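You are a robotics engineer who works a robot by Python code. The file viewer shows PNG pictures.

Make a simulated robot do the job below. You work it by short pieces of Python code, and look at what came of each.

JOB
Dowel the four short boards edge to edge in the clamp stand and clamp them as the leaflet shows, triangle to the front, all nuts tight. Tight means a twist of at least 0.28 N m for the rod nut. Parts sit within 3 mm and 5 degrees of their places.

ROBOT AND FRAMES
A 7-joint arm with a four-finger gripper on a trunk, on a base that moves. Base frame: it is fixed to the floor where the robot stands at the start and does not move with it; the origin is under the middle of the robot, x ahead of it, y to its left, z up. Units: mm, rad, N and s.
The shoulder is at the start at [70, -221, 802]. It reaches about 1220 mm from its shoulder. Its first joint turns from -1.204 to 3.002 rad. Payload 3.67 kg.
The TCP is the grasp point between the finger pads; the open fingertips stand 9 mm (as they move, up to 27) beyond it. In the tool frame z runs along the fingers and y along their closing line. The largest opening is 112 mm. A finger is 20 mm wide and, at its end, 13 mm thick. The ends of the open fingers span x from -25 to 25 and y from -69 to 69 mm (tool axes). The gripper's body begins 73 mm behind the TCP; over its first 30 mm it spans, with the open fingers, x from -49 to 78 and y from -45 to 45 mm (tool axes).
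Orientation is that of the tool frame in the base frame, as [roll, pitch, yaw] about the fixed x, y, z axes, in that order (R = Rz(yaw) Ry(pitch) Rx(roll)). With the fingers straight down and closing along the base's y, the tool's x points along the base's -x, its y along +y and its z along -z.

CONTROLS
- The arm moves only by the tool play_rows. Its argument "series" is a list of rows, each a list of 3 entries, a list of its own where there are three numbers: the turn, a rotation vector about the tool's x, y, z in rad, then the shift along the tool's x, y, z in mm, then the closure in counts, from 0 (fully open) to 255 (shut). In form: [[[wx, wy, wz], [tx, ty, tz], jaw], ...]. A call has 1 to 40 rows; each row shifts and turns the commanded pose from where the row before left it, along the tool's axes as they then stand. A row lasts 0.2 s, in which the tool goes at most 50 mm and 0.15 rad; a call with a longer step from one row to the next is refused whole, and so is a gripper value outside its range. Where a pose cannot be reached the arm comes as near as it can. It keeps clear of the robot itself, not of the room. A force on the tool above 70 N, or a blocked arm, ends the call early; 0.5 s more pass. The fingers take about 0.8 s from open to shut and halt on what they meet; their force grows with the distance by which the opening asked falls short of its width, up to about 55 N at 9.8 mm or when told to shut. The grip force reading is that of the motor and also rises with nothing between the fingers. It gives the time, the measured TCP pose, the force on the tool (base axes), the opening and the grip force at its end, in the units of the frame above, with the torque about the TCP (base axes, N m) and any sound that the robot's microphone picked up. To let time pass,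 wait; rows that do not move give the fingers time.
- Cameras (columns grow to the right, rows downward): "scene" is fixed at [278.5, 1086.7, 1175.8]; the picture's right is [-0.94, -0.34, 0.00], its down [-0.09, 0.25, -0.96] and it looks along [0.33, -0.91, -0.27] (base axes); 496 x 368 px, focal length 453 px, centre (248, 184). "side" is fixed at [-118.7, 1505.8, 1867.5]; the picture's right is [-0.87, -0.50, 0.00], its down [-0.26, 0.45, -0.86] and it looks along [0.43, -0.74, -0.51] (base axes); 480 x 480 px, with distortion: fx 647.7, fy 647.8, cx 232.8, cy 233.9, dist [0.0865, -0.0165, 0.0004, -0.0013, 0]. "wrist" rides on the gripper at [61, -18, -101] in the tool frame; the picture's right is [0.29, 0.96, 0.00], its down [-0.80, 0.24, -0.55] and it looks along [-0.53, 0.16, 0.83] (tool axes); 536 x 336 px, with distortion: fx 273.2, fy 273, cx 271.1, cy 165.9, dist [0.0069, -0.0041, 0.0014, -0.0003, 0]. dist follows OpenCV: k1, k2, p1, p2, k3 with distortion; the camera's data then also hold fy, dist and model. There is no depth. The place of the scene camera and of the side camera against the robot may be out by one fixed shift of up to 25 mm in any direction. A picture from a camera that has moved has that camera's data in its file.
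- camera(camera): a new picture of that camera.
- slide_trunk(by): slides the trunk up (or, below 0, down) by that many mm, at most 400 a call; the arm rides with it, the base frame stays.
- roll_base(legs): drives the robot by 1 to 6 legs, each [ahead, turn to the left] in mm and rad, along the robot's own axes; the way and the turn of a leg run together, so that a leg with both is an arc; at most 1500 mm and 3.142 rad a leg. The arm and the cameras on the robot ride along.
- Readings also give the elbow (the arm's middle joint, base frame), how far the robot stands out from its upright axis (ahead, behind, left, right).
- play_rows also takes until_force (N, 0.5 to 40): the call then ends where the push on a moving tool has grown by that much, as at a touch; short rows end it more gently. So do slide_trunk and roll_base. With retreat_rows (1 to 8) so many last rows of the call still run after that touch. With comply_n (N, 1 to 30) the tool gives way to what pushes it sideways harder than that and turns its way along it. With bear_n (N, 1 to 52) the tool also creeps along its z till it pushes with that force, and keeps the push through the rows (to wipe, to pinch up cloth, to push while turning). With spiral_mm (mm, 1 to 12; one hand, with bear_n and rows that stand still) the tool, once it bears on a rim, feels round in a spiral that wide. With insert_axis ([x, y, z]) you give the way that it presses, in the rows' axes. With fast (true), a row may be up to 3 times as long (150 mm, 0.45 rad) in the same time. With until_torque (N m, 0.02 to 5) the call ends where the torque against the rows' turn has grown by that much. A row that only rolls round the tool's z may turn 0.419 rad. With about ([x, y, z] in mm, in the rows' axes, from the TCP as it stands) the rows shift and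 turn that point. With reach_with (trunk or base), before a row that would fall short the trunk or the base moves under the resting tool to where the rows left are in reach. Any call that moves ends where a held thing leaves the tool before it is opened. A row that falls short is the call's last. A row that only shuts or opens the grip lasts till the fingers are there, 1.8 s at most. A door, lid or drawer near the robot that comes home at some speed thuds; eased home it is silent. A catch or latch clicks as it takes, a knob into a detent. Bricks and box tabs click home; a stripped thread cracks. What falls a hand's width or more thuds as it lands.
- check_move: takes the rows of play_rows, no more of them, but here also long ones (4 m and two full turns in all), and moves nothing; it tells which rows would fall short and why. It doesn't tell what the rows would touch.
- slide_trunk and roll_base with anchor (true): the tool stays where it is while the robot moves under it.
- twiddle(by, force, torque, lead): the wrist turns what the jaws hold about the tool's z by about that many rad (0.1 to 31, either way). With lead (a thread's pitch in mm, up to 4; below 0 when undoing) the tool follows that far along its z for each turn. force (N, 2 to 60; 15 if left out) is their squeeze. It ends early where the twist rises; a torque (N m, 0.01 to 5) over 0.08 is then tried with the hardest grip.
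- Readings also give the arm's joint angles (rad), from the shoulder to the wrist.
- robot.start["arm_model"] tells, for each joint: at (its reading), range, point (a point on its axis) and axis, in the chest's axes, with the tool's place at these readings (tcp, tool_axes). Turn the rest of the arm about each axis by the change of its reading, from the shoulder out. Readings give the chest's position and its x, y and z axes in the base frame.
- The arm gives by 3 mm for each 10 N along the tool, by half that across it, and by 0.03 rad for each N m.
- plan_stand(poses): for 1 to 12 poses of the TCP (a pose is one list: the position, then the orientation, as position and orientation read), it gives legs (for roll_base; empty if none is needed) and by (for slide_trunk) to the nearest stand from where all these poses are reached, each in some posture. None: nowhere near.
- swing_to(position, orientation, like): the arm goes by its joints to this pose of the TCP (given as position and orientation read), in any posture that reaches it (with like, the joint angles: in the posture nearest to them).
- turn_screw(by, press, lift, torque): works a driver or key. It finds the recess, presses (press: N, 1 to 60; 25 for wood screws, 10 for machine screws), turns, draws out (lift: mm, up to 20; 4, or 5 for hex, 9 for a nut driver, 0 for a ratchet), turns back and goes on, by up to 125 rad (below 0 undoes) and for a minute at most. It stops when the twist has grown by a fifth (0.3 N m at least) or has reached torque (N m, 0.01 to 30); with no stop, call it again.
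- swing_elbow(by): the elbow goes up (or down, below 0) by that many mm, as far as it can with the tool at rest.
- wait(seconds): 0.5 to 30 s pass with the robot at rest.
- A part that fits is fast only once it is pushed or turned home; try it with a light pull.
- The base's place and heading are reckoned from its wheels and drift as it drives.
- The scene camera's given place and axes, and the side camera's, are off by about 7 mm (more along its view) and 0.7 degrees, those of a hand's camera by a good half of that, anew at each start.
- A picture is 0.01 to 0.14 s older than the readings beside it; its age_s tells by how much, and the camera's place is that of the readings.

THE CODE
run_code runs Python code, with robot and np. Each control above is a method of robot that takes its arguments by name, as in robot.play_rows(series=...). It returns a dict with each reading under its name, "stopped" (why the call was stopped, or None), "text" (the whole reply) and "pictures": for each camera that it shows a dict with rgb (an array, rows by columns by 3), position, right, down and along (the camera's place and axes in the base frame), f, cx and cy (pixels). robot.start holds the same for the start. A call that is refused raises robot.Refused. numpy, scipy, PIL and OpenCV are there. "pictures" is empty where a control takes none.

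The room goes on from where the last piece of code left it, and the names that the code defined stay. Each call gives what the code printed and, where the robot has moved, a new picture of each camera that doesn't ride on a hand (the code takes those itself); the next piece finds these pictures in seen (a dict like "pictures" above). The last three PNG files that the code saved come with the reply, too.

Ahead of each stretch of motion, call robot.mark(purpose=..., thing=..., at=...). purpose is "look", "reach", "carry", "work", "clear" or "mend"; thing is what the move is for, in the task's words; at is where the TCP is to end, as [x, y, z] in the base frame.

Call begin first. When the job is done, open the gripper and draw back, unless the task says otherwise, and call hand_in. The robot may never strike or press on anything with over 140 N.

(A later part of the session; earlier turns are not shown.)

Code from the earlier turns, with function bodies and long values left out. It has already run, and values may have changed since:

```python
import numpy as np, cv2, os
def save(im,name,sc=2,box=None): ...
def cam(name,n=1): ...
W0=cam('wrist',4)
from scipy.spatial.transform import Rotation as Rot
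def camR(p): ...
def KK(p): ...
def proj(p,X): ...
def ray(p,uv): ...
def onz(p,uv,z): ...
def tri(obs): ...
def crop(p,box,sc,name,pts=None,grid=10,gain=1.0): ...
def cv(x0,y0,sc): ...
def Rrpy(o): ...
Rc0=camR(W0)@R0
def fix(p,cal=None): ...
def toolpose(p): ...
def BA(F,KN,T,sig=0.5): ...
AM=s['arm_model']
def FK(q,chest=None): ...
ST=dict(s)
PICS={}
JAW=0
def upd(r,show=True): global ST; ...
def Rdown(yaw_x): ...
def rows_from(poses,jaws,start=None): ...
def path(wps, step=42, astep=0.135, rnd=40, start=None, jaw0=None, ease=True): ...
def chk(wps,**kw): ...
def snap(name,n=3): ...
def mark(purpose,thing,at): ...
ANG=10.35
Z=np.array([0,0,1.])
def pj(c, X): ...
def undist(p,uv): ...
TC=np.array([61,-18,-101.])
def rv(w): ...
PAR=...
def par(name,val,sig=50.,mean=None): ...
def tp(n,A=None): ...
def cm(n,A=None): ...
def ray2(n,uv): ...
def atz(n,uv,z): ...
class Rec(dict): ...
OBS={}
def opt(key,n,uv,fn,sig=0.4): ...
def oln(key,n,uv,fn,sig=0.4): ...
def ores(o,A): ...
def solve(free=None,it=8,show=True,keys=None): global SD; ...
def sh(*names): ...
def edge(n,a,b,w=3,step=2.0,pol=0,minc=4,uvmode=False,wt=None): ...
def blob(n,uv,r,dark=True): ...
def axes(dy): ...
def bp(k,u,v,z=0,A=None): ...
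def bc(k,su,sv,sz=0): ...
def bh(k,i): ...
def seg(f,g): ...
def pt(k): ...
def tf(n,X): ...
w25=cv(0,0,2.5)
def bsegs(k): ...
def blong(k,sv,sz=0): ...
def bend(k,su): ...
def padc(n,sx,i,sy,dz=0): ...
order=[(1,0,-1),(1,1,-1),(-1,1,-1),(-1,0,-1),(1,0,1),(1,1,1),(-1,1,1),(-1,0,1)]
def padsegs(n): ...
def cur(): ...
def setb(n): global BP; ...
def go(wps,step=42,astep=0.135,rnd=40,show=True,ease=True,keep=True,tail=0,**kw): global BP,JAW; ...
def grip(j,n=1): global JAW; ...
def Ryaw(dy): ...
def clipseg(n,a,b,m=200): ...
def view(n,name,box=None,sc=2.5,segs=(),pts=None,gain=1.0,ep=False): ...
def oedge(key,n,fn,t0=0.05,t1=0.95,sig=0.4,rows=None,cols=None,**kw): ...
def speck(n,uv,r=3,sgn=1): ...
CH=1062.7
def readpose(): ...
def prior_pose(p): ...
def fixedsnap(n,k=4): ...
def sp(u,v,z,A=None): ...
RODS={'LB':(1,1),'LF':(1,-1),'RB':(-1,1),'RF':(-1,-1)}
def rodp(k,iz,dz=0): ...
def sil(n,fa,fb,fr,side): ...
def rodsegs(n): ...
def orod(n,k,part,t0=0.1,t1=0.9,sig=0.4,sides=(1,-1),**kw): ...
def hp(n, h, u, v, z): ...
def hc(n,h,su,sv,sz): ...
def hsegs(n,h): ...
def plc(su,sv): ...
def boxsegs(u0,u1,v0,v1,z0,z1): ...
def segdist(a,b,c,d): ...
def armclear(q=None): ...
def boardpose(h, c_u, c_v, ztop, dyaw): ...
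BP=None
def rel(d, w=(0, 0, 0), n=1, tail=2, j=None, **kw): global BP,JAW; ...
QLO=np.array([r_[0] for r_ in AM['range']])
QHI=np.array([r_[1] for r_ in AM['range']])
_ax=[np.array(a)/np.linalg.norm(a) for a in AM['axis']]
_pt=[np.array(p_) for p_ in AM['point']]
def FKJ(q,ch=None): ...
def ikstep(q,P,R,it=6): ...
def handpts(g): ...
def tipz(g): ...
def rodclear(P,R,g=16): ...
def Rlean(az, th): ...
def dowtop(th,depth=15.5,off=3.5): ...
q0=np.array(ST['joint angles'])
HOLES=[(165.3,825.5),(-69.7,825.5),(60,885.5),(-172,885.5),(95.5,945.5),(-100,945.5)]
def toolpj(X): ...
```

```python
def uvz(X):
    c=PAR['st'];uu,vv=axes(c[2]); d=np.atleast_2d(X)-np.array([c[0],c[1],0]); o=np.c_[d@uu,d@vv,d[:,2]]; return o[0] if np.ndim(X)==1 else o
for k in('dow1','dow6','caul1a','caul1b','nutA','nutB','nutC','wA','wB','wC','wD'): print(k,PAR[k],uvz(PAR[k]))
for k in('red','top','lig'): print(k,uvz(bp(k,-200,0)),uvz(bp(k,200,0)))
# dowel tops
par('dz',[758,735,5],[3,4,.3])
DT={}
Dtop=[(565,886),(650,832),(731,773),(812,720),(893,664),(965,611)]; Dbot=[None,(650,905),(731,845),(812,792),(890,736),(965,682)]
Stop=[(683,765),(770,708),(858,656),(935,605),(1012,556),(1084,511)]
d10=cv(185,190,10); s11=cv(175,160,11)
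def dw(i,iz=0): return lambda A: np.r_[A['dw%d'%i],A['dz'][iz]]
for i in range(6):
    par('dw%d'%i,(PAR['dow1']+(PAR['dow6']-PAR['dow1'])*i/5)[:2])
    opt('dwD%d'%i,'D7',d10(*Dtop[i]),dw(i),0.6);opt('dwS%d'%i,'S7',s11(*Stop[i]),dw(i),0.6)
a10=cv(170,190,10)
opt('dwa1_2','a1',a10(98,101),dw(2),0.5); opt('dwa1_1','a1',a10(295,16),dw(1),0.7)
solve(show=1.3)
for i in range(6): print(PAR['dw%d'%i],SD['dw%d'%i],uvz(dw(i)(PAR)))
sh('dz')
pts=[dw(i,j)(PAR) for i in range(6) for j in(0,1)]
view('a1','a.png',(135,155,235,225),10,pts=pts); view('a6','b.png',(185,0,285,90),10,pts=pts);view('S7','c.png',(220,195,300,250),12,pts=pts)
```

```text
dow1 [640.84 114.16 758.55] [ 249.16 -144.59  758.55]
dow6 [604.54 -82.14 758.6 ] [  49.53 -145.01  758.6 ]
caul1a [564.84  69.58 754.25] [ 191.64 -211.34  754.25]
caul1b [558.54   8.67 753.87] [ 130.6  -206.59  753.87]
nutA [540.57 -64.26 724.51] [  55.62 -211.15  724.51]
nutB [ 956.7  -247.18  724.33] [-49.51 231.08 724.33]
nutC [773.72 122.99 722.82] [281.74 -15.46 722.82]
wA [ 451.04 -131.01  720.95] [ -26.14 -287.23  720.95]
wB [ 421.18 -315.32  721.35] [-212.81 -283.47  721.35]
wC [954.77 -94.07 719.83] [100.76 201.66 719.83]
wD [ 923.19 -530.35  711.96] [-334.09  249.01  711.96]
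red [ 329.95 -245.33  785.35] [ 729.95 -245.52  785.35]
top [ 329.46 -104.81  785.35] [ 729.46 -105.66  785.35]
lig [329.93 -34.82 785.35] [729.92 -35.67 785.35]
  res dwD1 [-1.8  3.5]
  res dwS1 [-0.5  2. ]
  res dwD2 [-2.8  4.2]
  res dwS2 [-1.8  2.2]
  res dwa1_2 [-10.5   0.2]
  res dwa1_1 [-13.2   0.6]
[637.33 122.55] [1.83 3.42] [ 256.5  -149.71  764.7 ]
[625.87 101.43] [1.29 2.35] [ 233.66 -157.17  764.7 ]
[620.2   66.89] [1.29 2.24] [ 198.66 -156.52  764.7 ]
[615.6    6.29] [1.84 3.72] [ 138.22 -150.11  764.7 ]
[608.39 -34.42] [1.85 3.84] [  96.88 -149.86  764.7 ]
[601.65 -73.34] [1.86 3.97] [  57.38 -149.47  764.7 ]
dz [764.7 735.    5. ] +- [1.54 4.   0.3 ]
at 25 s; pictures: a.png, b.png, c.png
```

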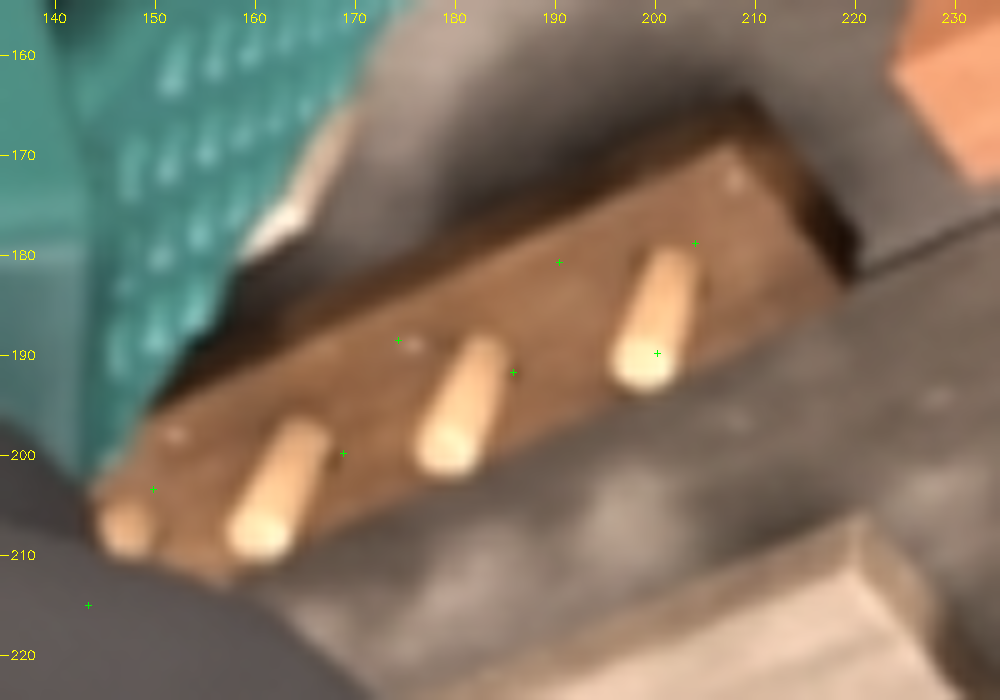

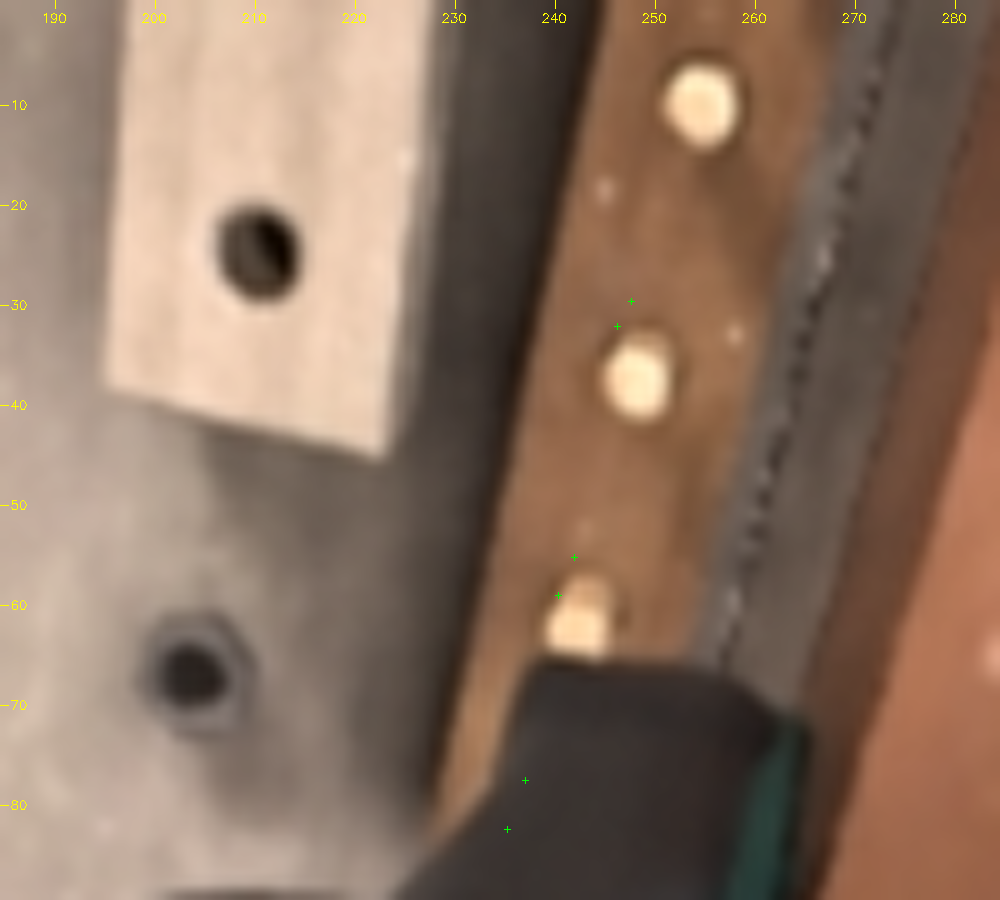

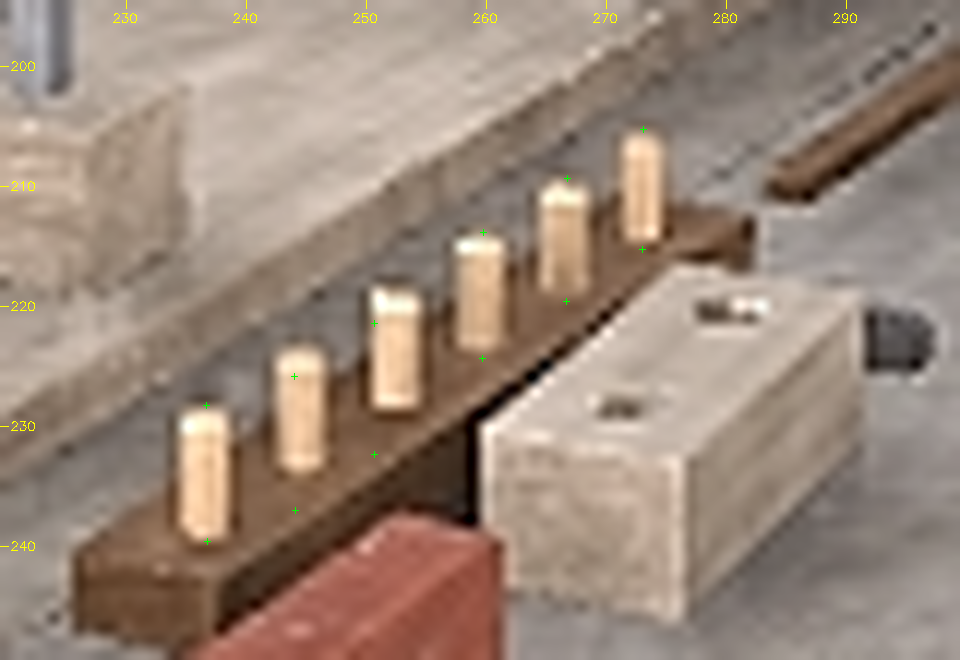

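```python
del OBS['dwa1_2'],OBS['dwa1_1']
for i in range(6): par('dw%d'%i,(PAR['dow1']+(PAR['dow6']-PAR['dow1'])*i/5)[:2])
a11=cv(135,155,10); a61=cv(185,0,10)
for i,uv in enumerate([(644,366),(447,449),(258,537)]): opt('dwa1_%d'%i,'a1',a11(*uv),dw(i),0.5)
for i,uv in [(2,(701,109)),(3,(636,388)),(4,(576,634))]: opt('dwa6_%d'%i,'a6',a61(*uv),dw(i),0.5)
for i,uv in enumerate([(676,268),(483,354),(305,438)]): opt('dwba1_%d'%i,'a1',a11(*uv),dw(i,1),0.8)
s12=cv(220,195,12)
for i,uv in enumerate([(205,535),(301,464),(396,402),(480,342),(563,287),(643,235)]): opt('dwbS_%d'%i,'S7',s12(*uv),dw(i,1),0.7)
solve(show=1.3)
for i in range(6): print(PAR['dw%d'%i],SD['dw%d'%i],uvz(dw(i)(PAR)))
sh('dz','st','he')
OB={'plate':(-240,240,-75,75,720,734),'footL':(110,150,-52,52,734,776),'footR':(-150,-110,-52,52,734,776),'stack':(-200,200,-11,11,766,825.5),
 'red':(330,730,-257,-234,724,785),'top':(330,730,-116,-94,724,785),'lig':(330,730,-46,-24,724,785),'caul1':(108,214,-234,-184,720,754),
 'leaf':(270,760,10,200,720,1000),'table':(-460,800,-350,330,600,720)}
def clearance(poses,jaws,extra=None,skip=()):
    best={}
    for n,((P,R),j) in enumerate(zip(poses,jaws)):
        g=max(10,112*(1-j/255)); X=handpts(g)
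        if extra is not None: X=np.vstack([X,extra])
        Y=uvz(P+X@R.T)
        d={k:np.linalg.norm(np.maximum(np.maximum(np.array(b[0::2])-Y,Y-np.array(b[1::2])),0),axis=1).min() for k,b in OB.items() if k not in skip}
        for k,(su,sv) in RODS.items():
            rr=np.hypot(Y[:,0]-su*130,Y[:,1]-sv*30)
            d[k]=min(np.hypot(np.maximum(rr-r,0),np.maximum(Y[:,2]-zt,0)).min() for zt,r in((955,8),(1057.5,5)))
        for k,v in d.items():
            if v<best.get(k,(1e9,))[0]: best[k]=(round(float(v),1),n)
    return {k:v for k,v in best.items() if v[0]<40}
def plan(wps,extra=None,rnd=40,start=None,q=None,jaw0=None,real=True):
    poses,jaws=path(wps,step=15,astep=0.06,rnd=rnd,ease=False,start=start,jaw0=jaw0)
    print('clear',clearance(poses,jaws,extra),'of',len(poses))
    q=np.array(ST['joint angles'] if q is None else q); a=1e9; mg=9
    for P,R in poses:
        q=ikstep(q,P,R,2); a=min(a,min(armclear(q).values())); mg=min(mg,np.minimum(q-QLO,QHI-q).min())
    print('arm',a,'joint margin %.2f'%mg,q)
    if real and start is None:
        poses,jaws=path(wps,step=100,astep=0.3,rnd=rnd,ease=False); print(robot.check_move(series=rows_from(poses,jaws))['text'])
    return q
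TH=50
def dowpose(top,az,th=TH): R=Rlean(az,th); return np.array(top)-R@dowtop(th)[0],R
P,R=cur(); up=P+[0,0,75]
Pd,Rd=dowpose(dw(5)(PAR),70)
print(uvz(Pd))
w1=[(up,R,150),(sp(-10,-70,905),Rlean(35,20),175),(Pd+[0,0,60],Rd,195)]
plan(w1,jaw0=150); 
```

```text
[640.16 115.77] [0.78 1.05] [ 250.6  -145.53  759.93]
[632.6   76.82] [0.79 1.13] [ 210.93 -145.97  759.93]
[625.85  36.64] [0.62 0.79] [ 170.19 -145.39  759.93]
[618.8   -2.99] [0.75 0.91] [ 129.93 -145.19  759.93]
[611.18 -41.68] [0.77 0.99] [  90.51 -145.73  759.93]
[604.57 -82.81] [1.42 2.81] [  48.86 -144.84  759.93]
dz [759.93 734.63   5.  ] +- [0.86 0.99 0.3 ]
st [ 738.27 -156.91   -0.13] +- [0.41 0.75 2.25]
he [-4.93  0.19  3.24 -3.26  2.95  4.02] +- [0.29 0.2  0.51 1.11 1.07 1.13]
[  51.63 -152.47  780.94]
clear {'stack': (0.0, 0), 'LF': (36.6, 7)} of 30
arm 101 joint margin 0.11 [ 2.55 -0.29  0.46  2.36  1.18  0.85 -0.18]
every row is in reach
at 25 s; pictures: scene, side
```

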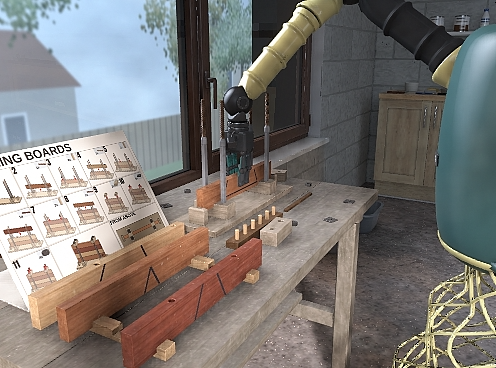

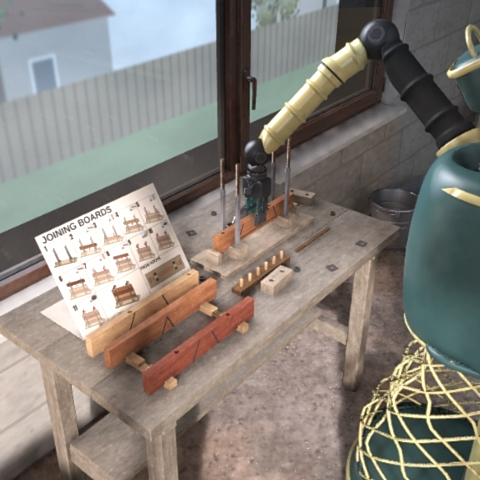

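```python
P,R=cur()
mark('clear','bottom board',P+[0,0,75])
r=robot.play_rows(series=[[[0,0,0],[0,0,0],165]]); JAW=165; upd(r); BP=None
P,R=cur()
go([(P+[0,0,75],R,150)])
p=snap('b0')
mark('reach','dowel',Pd)
go([(sp(-10,-70,905),Rlean(35,20),175),(Pd+[0,0,45],Rd,195)])
p=snap('b1'); fixedsnap('b1')
par('sb',[0,0,0,825.5,0],[2,1.5,6,2,10])   # stack: u, v, yaw, top z of bottom board, lean
def kp(u,v,z,A=None):
    A=A or PAR; b=A['sb']; return sp(b[0]+u+0*v,b[1]+v-u*b[2]*1e-3+b[4]*1e-3*z,b[3]+z,A)
def kseg(lv,sv): return lambda A:(kp(200,sv*11,60*lv,A),kp(-200,sv*11,60*lv,A))
view('b0','a.png',segs=[kseg(0,1)(PAR),kseg(0,-1)(PAR)]+rodsegs('b0'),pts=[kp(-69.7,0,0)])
view('b1','b.png',pts=[dw(i,j)(PAR) for i in range(6) for j in(0,1)])
```

```text
t 25.9 P [737.5, -157.8, 821.2] O [3.139, 0.002, 1.388] F [0.3, 0.0, 0.4] M [-0.02, -0.02, 0.03] open 39.5 0.0 
  q [2.306, 0.328, 0.44, 1.824, 2.309, 0.768, -0.641] elb [462.1, -373.5, 1371.6] chest 1063.2 stop None ['mean force: [-0.17, 0.04, -0.81]', "joints allow a turn about the tool's z of: [4.014, -2.618]"]
t 27.0 P [737.2, -160.2, 892.8] O [3.139, 0.0, 1.388] F [0.4, 0.0, 0.4] M [-0.03, 0.0, -0.01] open 45.9 0.1 
  q [2.395, 0.368, 0.478, 1.82, 2.349, 0.88, -0.672] elb [428.4, -390.7, 1403.2] chest 1063.2 stop None ["joints allow a turn about the tool's z of: [4.014, -2.618]"]
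  err [ 0.1  -2.92 -2.9 ] [ 1.41 -1.38 -1.03] rows 3
t 30.9 P [597.1, -80.5, 826.1] O [-3.139, 0.869, 2.613] F [-0.1, -0.3, 0.4] M [0.0, 0.01, -0.03] open 27.0 0.0 
  q [2.459, -0.195, 0.492, 2.353, 1.15, 0.972, -0.208] elb [413.9, -106.1, 1434.2] chest 1063.4 stop None ["joints allow a turn about the tool's z of: [3.84, -0.175]"]
  err [-0.67 -1.62 -0.18] [ 0.5   3.23 -0.68] rows 14
at 31 s; pictures: scene, side, a.png, b.png
```

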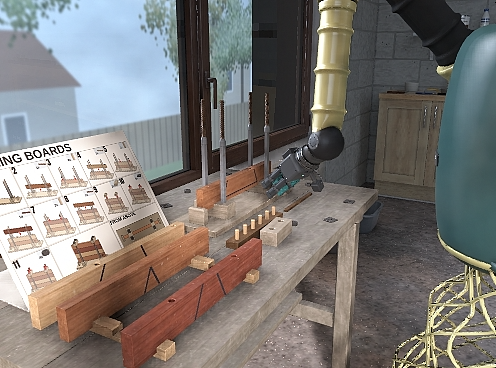

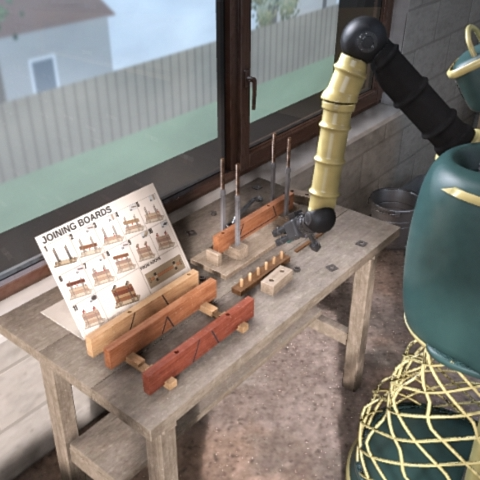

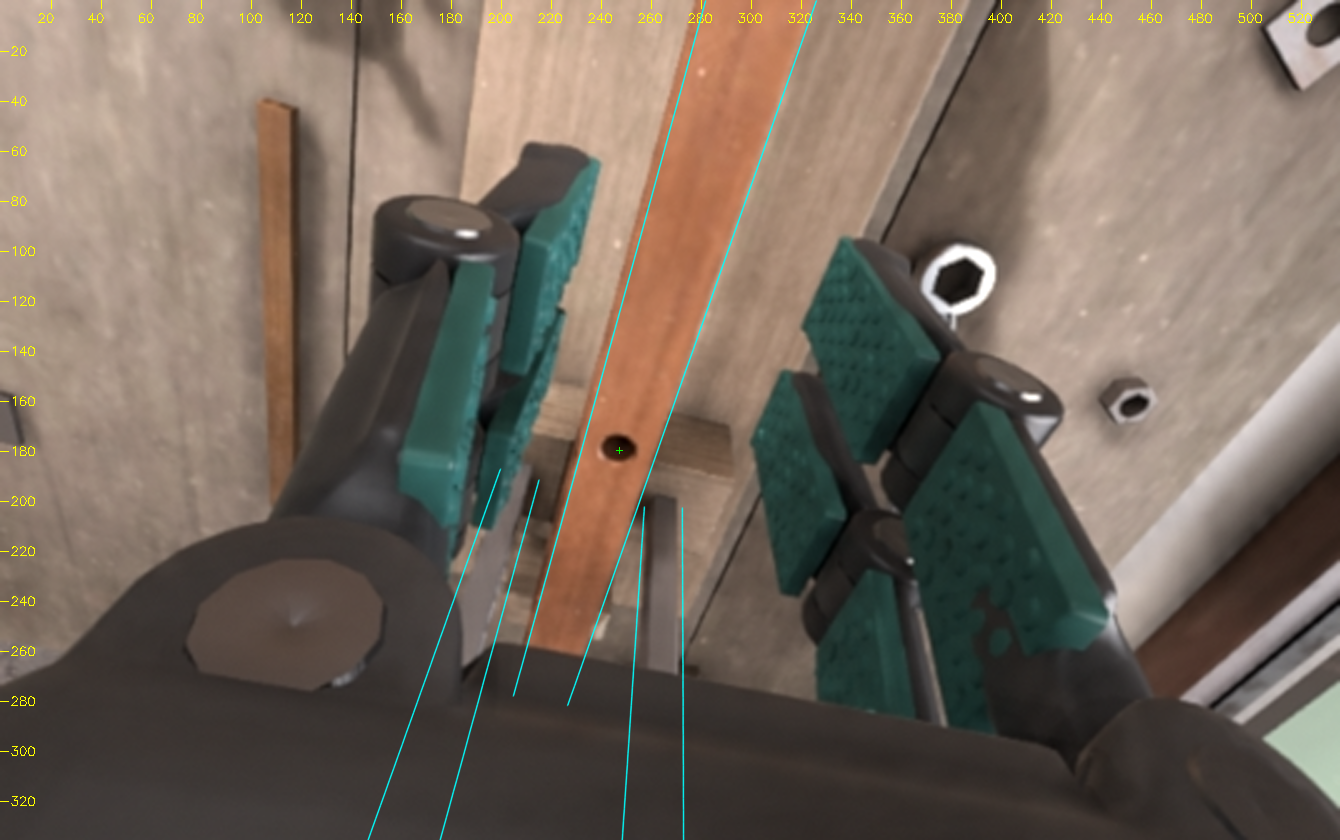

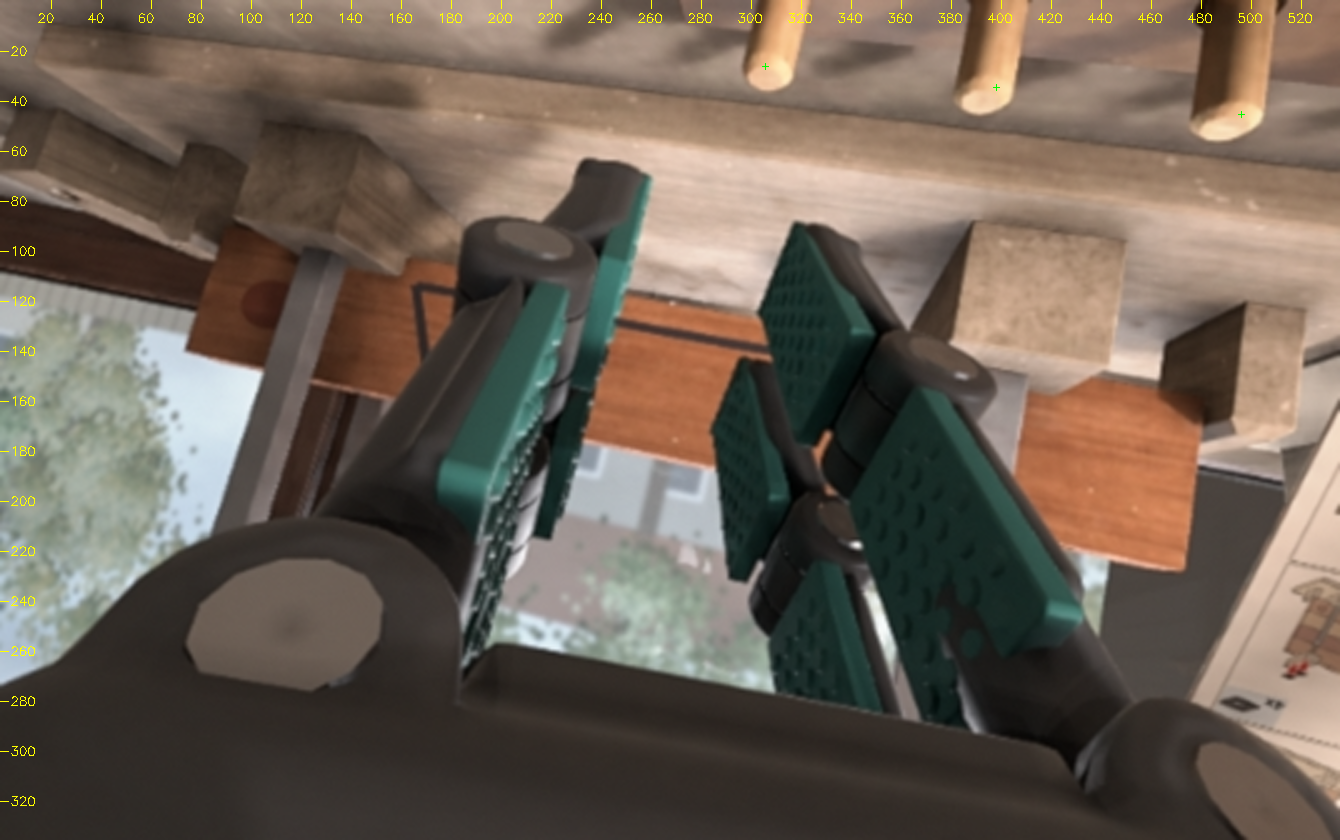

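```python
def kc(lv,su,sv,sz): return lambda A: kp(su*A['bd'][1]/2,sv*A['bd'][2]/2,60*(lv-sz),A)
def kh(lv,name,i): return lambda A: kp(A['h_'+name][i],0,60*lv,A)
c,ax=blob('b0',w25(619,448),6); print(c,ax); opt('h1b0','b0',c,kh(0,'org',1),0.3)
oedge('b0e1','b0',seg(kc(0,1,1,0),kc(0,-1,1,0)),0,1,rows=(4,190),w=2.5)
oedge('b0e2','b0',seg(plc(1,-1),plc(-1,-1)),0,1,rows=(4,76),w=2.5);oedge('b0e3','b0',seg(plc(1,1),plc(-1,1)),0,1,rows=(4,88),w=2.5)
opt('nBb0','b0',w25(1128,400),pt('nutB'),1.5)
opt('spb0','b0',speck('b0',w25(701,71)),lambda A:kp(*(lambda d,uv_:(d@uv_[0][:2],d@uv_[1][:2]))(A['sp1']-A['org'][:2],axes(A['org'][2])),0,A),0.4)
oedge('b1e1','b1',seg(kc(0,1,-1,0),kc(0,-1,-1,0)),0,1,cols=(436,470),w=3);oedge('b1e2','b1',seg(kc(0,1,-1,0),kc(0,-1,-1,0)),0,1,cols=(238,283),w=3);oedge('b1e3','b1',seg(kc(0,1,-1,0),kc(0,-1,-1,0)),0,1,cols=(80,102),w=3)
oedge('b1e4','b1',seg(kc(0,1,-1,0),kc(0,1,-1,1)),0.05,0.6,w=4);oedge('b1e5','b1',seg(kc(0,-1,-1,0),kc(0,-1,-1,1)),0.05,0.7,w=3)
oedge('b1e6','b1',seg(kc(0,1,-1,1),kc(0,-1,-1,1)),0,1,cols=(256,300),w=3)
b1c=cv(280,0,6)
crop(PICS['b1'],(280,0,520,70),6,'a.png')
solve(show=1.2); sh('he','st','sb','p_b0','p_b1')
def circ(c,r,n=24): 
    X=[c+r*np.array([np.cos(a),np.sin(a),0]) for a in np.linspace(0,2*np.pi,n+1)]; return list(zip(X[:-1],X[1:]))
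def dsegs(n,i): return [sil(n,dw(i,0),dw(i,1),lambda A:A['dz'][2],sd)(PAR) for sd in(1,-1)]+circ(dw(i)(PAR),5)
view('b1','b.png',(280,0,520,70),6,segs=sum([dsegs('b1',i) for i in(3,4,5)],[]))
view('b1','c.png',segs=rodsegs('b1')+[seg(kc(0,1,-1,0),kc(0,-1,-1,0))(PAR)],ep=True)
```

```text
[246.94 178.73] (10.449640274047852, 13.796469688415527)
  res pl5 [ 1.6 -0.6]
  res b1e6 (np.float64(2.11), np.float64(0.19))
he [-4.86  0.14  2.67 -3.41  2.73  4.28] +- [0.28 0.19 0.45 1.09 1.05 0.95]
st [ 738.44 -156.71    0.9 ] +- [0.36 0.68 2.04]
sb [ -0.8   -0.14   2.07 826.37  12.2 ] +- [0.82 0.27 2.95 0.59 8.42]
p_b0 [ 0.51 -0.61  0.53 -0.34 -0.08  0.45] +- [0.34 0.49 0.42 1.28 1.22 1.23]
p_b1 [-0.78  0.73 -0.62  0.42  0.14 -0.28] +- [0.47 0.51 0.49 0.97 1.27 1.21]
at 31 s; pictures: a.png, b.png, c.png
```

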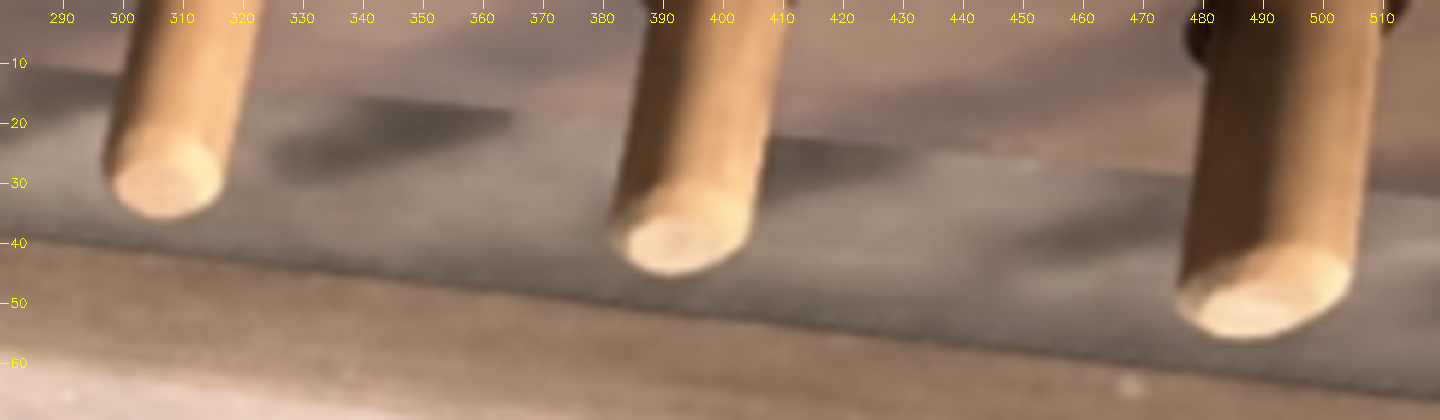

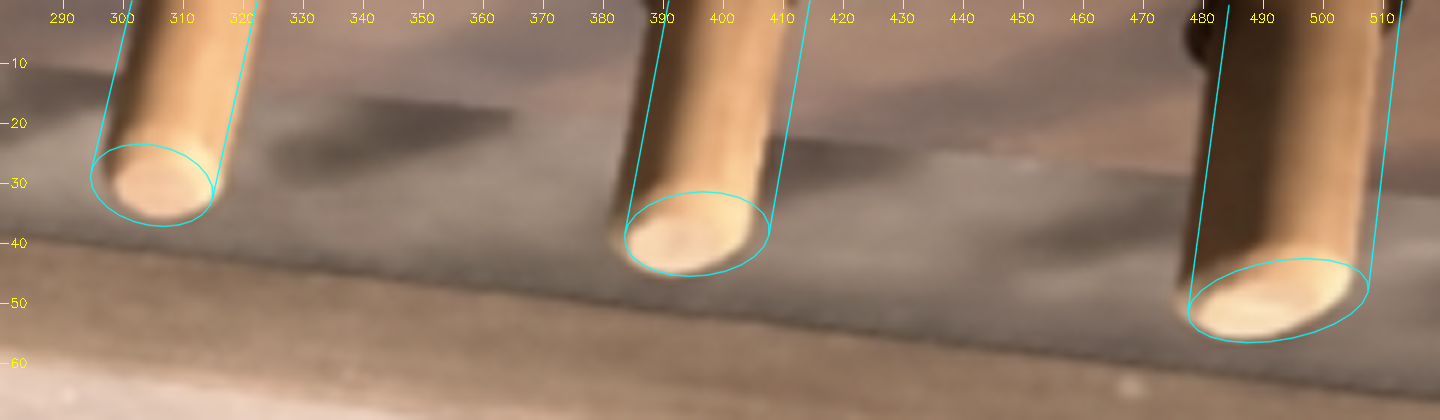

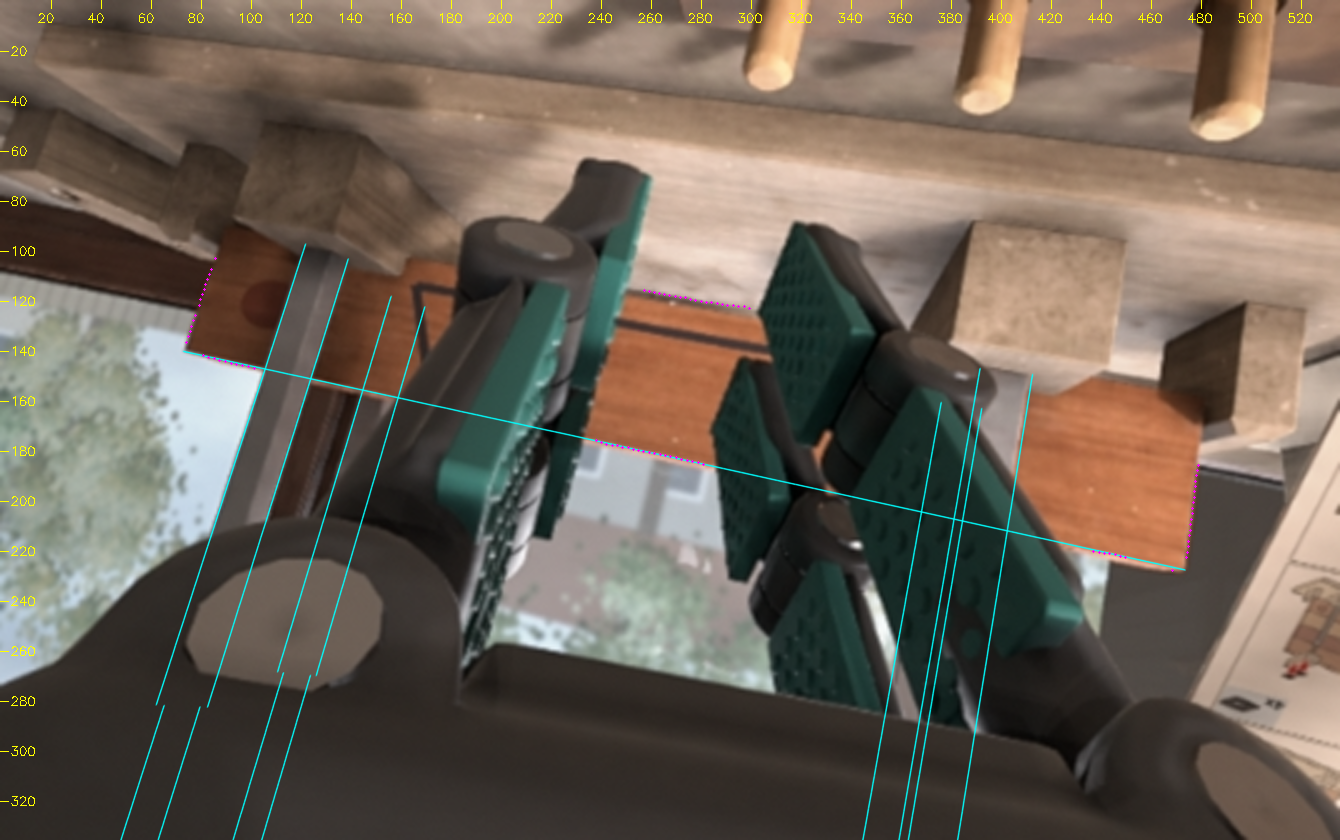

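```python
del OBS['b1e6']
for i,uv in[(5,(161,188)),(4,(676,244)),(3,(1259,308))]:
    opt('dwb1_%d'%i,'b1',b1c(*uv),dw(i),0.8)
    for sd in(1,-1): oedge('dsb1_%d_%d'%(i,sd),'b1',sil('b1',dw(i,0),dw(i,1),lambda A:A['dz'][2],sd),0.12,0.7,w=4,step=1,sig=0.7)
par('dl',[250,-145.5,0])
OBS['dline']=('f',None,None,lambda A:np.concatenate([A['dw%d'%i]-sp(A['dl'][0]-40*i,A['dl'][1]+A['dl'][2]*i,0,A)[:2] for i in range(6)]),0.35)
OBS['dline']=('f','b1',None,OBS['dline'][3],0.35)
orod('b1','RF','s',0.05,0.4,w=3,sig=1)
solve(show=1.2); sh('he','st','sb','p_b1','dz','dl')
setb('b1')
Pd,Rd=dowpose(dw(5)(PAR),70)
mark('reach','dowel',Pd)
go([(Pd+[0,0,25],Rd,195),(Pd,Rd,195)],step=20)
p=snap('b2')
view('b2','a.png',segs=sum([dsegs('b2',i) for i in(3,4,5)],[]))
```

```text
res pl5 [ 1.6 -0.7]
he [-4.66  0.03  2.3  -3.06  2.38  4.03] +- [0.27 0.19 0.44 1.06 1.   0.94]
st [ 738.51 -156.81    0.01] +- [0.35 0.5  1.91]
sb [ -0.14  -0.15   1.11 826.48  -3.57] +- [0.55 0.27 2.89 0.55 8.65]
p_b1 [-1.07  1.04 -0.82  0.61  0.45  0.1 ] +- [0.44 0.41 0.43 0.95 1.26 1.16]
dz [760.63 735.26   4.96] +- [0.55 0.85 0.07]
dl [ 249.99 -145.39    0.04] +- [0.57 0.74 0.2 ]
t 32.1 P [599.7, -76.4, 781.4] O [3.134, 0.876, 2.606] F [0.2, 0.1, -0.2] M [-0.01, 0.02, 0.0] open 27.0 0.0 
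  q [2.33, -0.18, 0.492, 2.32, 1.087, 1.07, -0.161] elb [459.3, -114.2, 1389.3] chest 1063.4 stop None ["joints allow a turn about the tool's z of: [3.84, -0.524]"]
  err [1.85 1.47 0.  ] [ 2.08 -5.42  0.08] rows 4
at 32 s; pictures: scene, side, a.png
```

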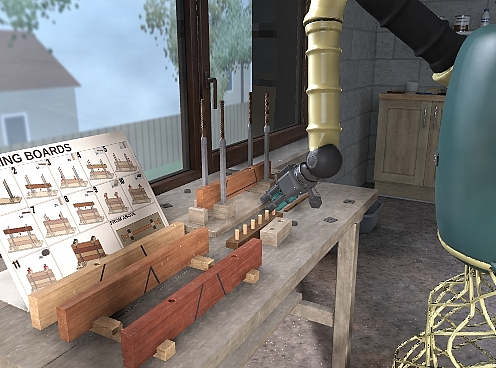

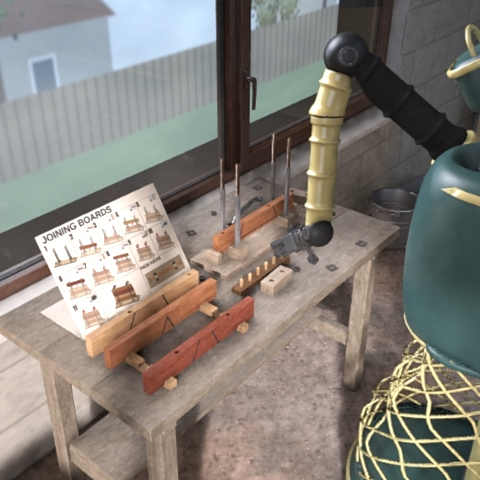

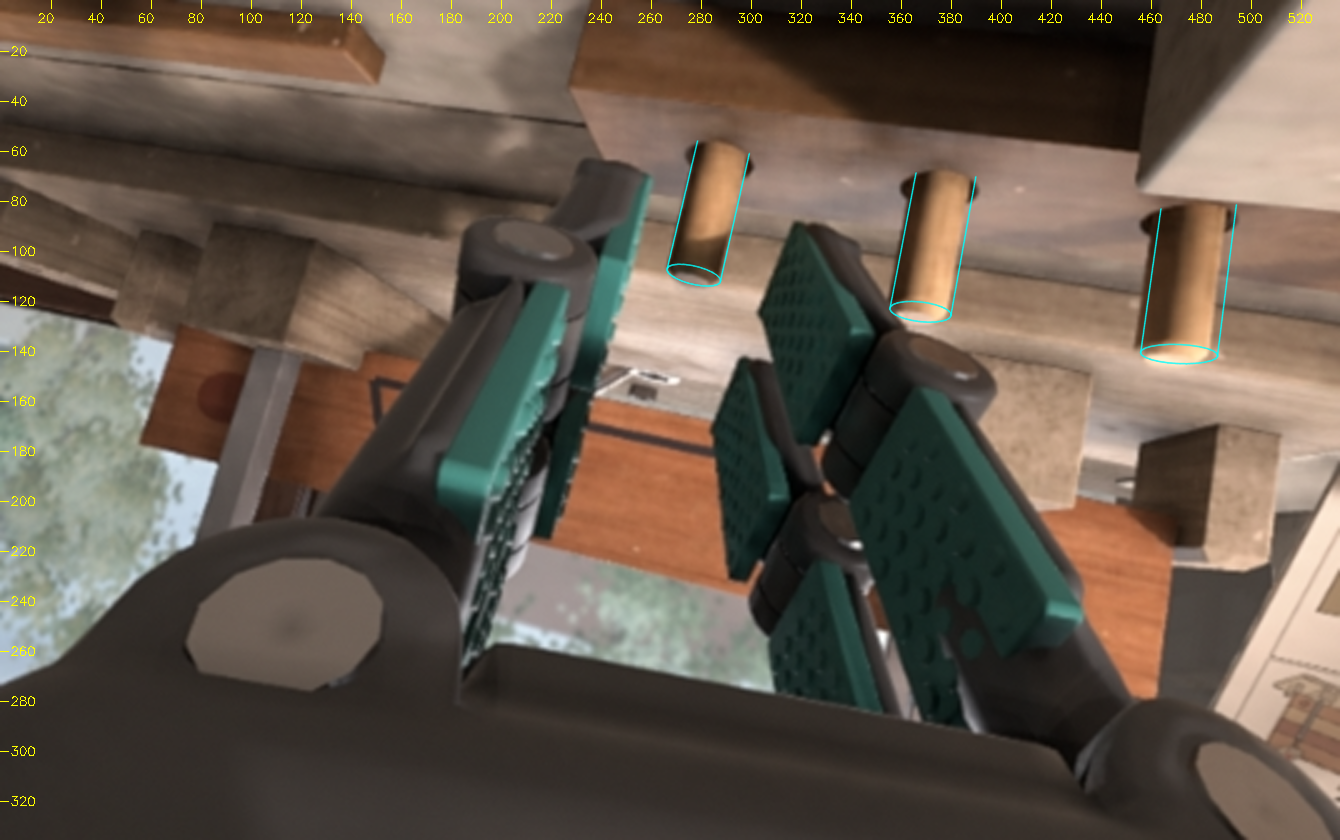

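```python
def odowel(n,i,t0=0.12,t1=0.85,top=None,w=3):
    for sd in(1,-1): oedge('ds%s_%d_%d'%(n,i,sd),n,sil(n,dw(i,0),dw(i,1),lambda A:A['dz'][2],sd),t0,t1,w=w,step=1.5,sig=0.7)
def farrim(n,cfn,r):
    # short tangent segment of a level circle on the side away from the camera (r<0: the near side)
    def f(A):
        c=cfn(A); d=c-cm(n,A)[0]; d[2]=0; d/=np.linalg.norm(d); t=np.cross(Z,d); return c+r*d-t*1.5,c+r*d+t*1.5
    return f
def orim(key,n,cfn,r,w=4,sig=0.7): oedge(key,n,farrim(n,cfn,r),0,1,w=w,step=1,sig=sig)
for i in(3,4,5): odowel('b2',i); orim('dtb2_%d'%i,'b2',dw(i),3.8)
for i in(3,4,5): orim('dtb1_%d'%i,'b1',dw(i),3.8)
e=seg(kc(0,1,-1,0),kc(0,-1,-1,0))
oedge('b2e2','b2',e,0,1,cols=(222,290),w=3);oedge('b2e3','b2',e,0,1,cols=(60,84),w=3)
oedge('b2e4','b2',seg(kc(0,1,-1,0),kc(0,1,-1,1)),0.1,0.55,w=4);oedge('b2e5','b2',seg(kc(0,-1,-1,0),kc(0,-1,-1,1)),0.05,0.6,w=3)
par('tip_b2',[13.5,27],[0.4,1])
for o_,uv in zip(order,[(651,177),None,None,None,(796,223),(758,314),(742,359),(711,427)]):
    if uv: opt('padb2%s'%(o_,),'b2',w25(*uv),padc('b2',*o_),1.0)
solve(show=1.2); sh('he','st','sb','p_b1','p_b2','dz','dl','tip_b2')
P,R=tp('b2'); print('top in tool',R.T@(dw(5)(PAR)-P),'down',R.T@-Z,'want',dowtop(TH), 'P-Pd',P-Pd)
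view('b2','a.png',(230,30,400,150),8,segs=sum([dsegs('b2',i) for i in(4,5)],[])+padsegs('b2'),ep=True)
```

```text
no edge dsb2_3_1
  res pl5 [ 1.6 -0.7]
  res dtb2_4 (np.float64(0.5), np.float64(1.97))
he [-4.61 -0.12  2.11 -2.98  1.5   3.98] +- [0.25 0.18 0.41 1.05 0.98 0.84]
st [ 738.75 -156.88   -0.02] +- [0.35 0.47 1.9 ]
sb [ -0.24  -0.32   2.53 826.95  -5.29] +- [0.53 0.26 2.84 0.46 8.08]
p_b1 [-0.95  0.7  -0.94 -0.32 -1.57  0.45] +- [0.37 0.34 0.37 0.89 1.2  0.96]
p_b2 [-0.66  0.33  0.6   1.11  2.18 -0.02] +- [0.38 0.34 0.35 0.98 1.21 0.96]
dz [759.85 734.82   4.96] +- [0.45 0.82 0.05]
dl [ 249.81 -145.17    0.11] +- [0.56 0.71 0.18]
tip_b2 [13.79 26.29] +- [0.21 0.6 ]
top in tool [11.91 -2.14 20.94] down [ 0.77 -0.    0.64] want (array([10.88,  0.  , 19.72]), array([0.77, 0.  , 0.64])) P-Pd [1.47 1.41 0.79]
at 32 s; pictures: a.png
```

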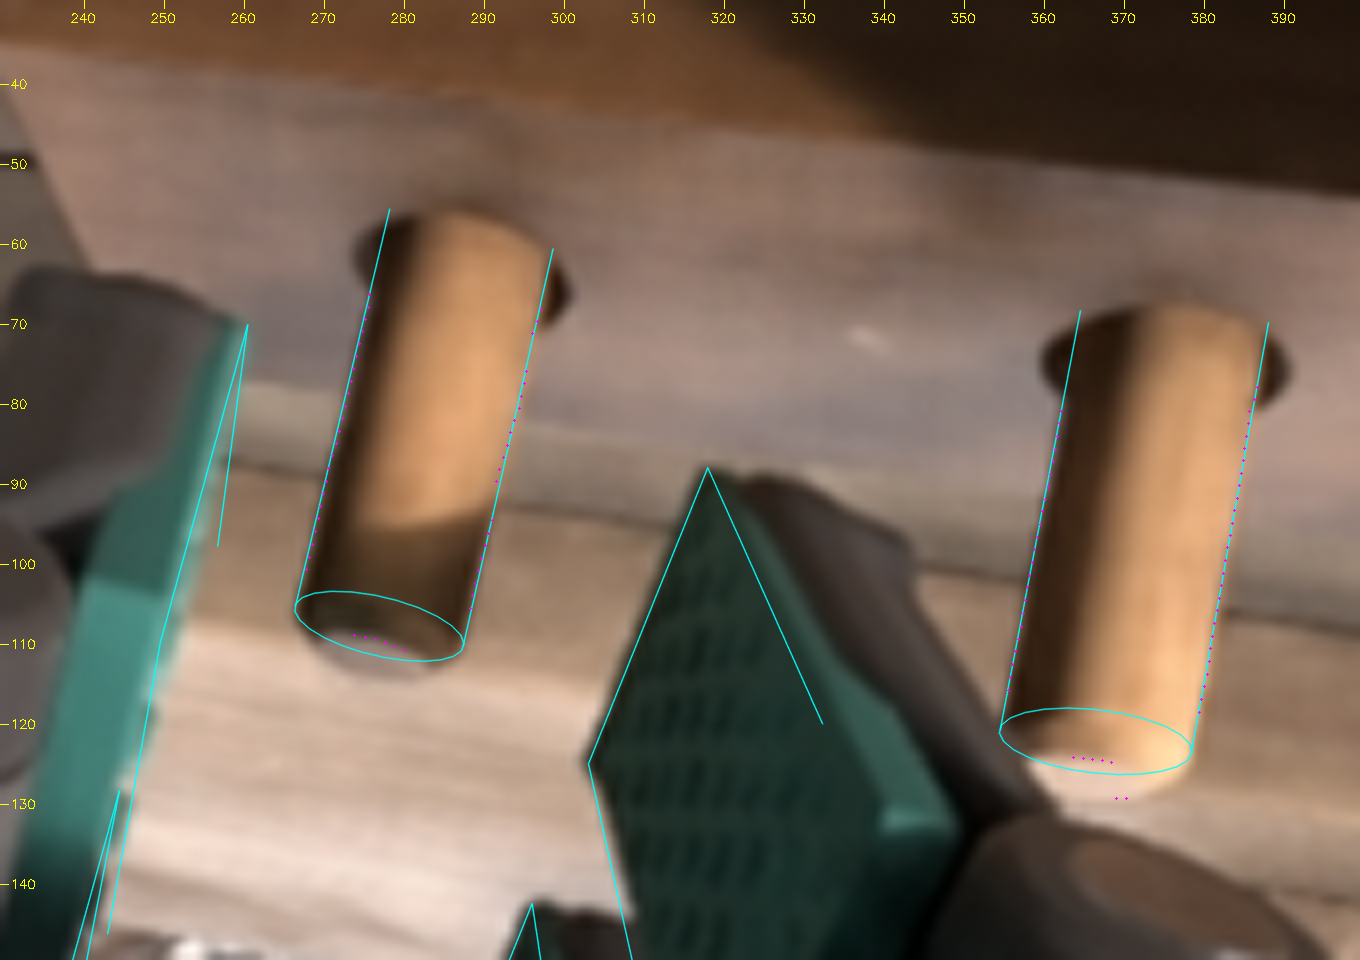

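```python
for i in(3,4,5): OBS.pop('dtb2_%d'%i,None);OBS.pop('dtb1_%d'%i,None)
opt('dwb2_5','b2',(276.7,111.6),dw(5),0.6);opt('dwb2_4','b2',(366.2,126.6),dw(4),0.6)
solve(show=1.2); sh('he','dz','p_b1','p_b2')
P,R=tp('b2'); d=R.T@(dw(5)(PAR)-P)-dowtop(TH)[0]; print(d)
d[0]+=0.3;d[2]+=0.25
r=robot.play_rows(series=[[[0,0,0],d.round(2).tolist(),205],[[0,0,0],[0,0,0],205],[[0,0,0],[0,0,0],255]]); upd(r); JAW=255; BP=(P+R@d,R)
p=snap('b3')
for i in(3,4): odowel('b3',i,w=5)
opt('dwb3_4','b3',pj(cm('b3'),dw(4)(PAR))[0],dw(4),50)
oedge('b3e2','b3',e,0,1,cols=(228,270),w=4);oedge('b3e3','b3',e,0,1,cols=(60,84),w=4)
oedge('b3e4','b3',seg(kc(0,1,-1,0),kc(0,1,-1,1)),0.1,0.55,w=4);oedge('b3e5','b3',seg(kc(0,-1,-1,0),kc(0,-1,-1,1)),0.05,0.6,w=4)
solve(show=1.2,free=['p_b3']); sh('p_b3')
P3,R3=tp('b3'); print('moved',R.T@(P3-P),'asked',d)
view('b3','a.png',(200,30,400,180),6,segs=sum([dsegs('b3',i) for i in(4,5)],[]),ep=True)
```

```text
res pl5 [ 1.6 -0.7]
he [-4.52 -0.01  2.11 -2.85  2.24  4.51] +- [0.25 0.18 0.41 1.05 0.98 0.85]
dz [760.82 735.43   4.94] +- [0.46 0.82 0.05]
p_b1 [-0.64  0.84 -0.61  0.75 -0.01  0.13] +- [0.37 0.34 0.37 0.9  1.21 0.96]
p_b2 [-0.76  0.49 -0.4  -0.53  0.54 -0.11] +- [0.37 0.34 0.36 1.01 1.21 0.95]
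[-0.18 -2.12 -0.39]
t 33.0 P [598.3, -76.5, 781.4] O [3.134, 0.876, 2.604] F [-0.4, 0.2, 0.1] M [0.02, -0.02, -0.02] open 9.7 54.6 
  q [2.33, -0.178, 0.49, 2.325, 1.082, 1.072, -0.155] elb [463.3, -111.0, 1390.6] chest 1063.4 stop None ['mean force: [-0.28, -0.04, 0.48]', "joints allow a turn about the tool's z of: [3.84, -0.524]"]
p_b3 [-0.62 -0.43 -0.31  0.28  0.01 -0.34] +- [0.21 0.1  0.25 0.96 1.23 0.66]
moved [ 0.08 -2.27 -0.34] asked [ 0.12 -2.12 -0.14]
at 33 s; pictures: scene, side, a.png
```

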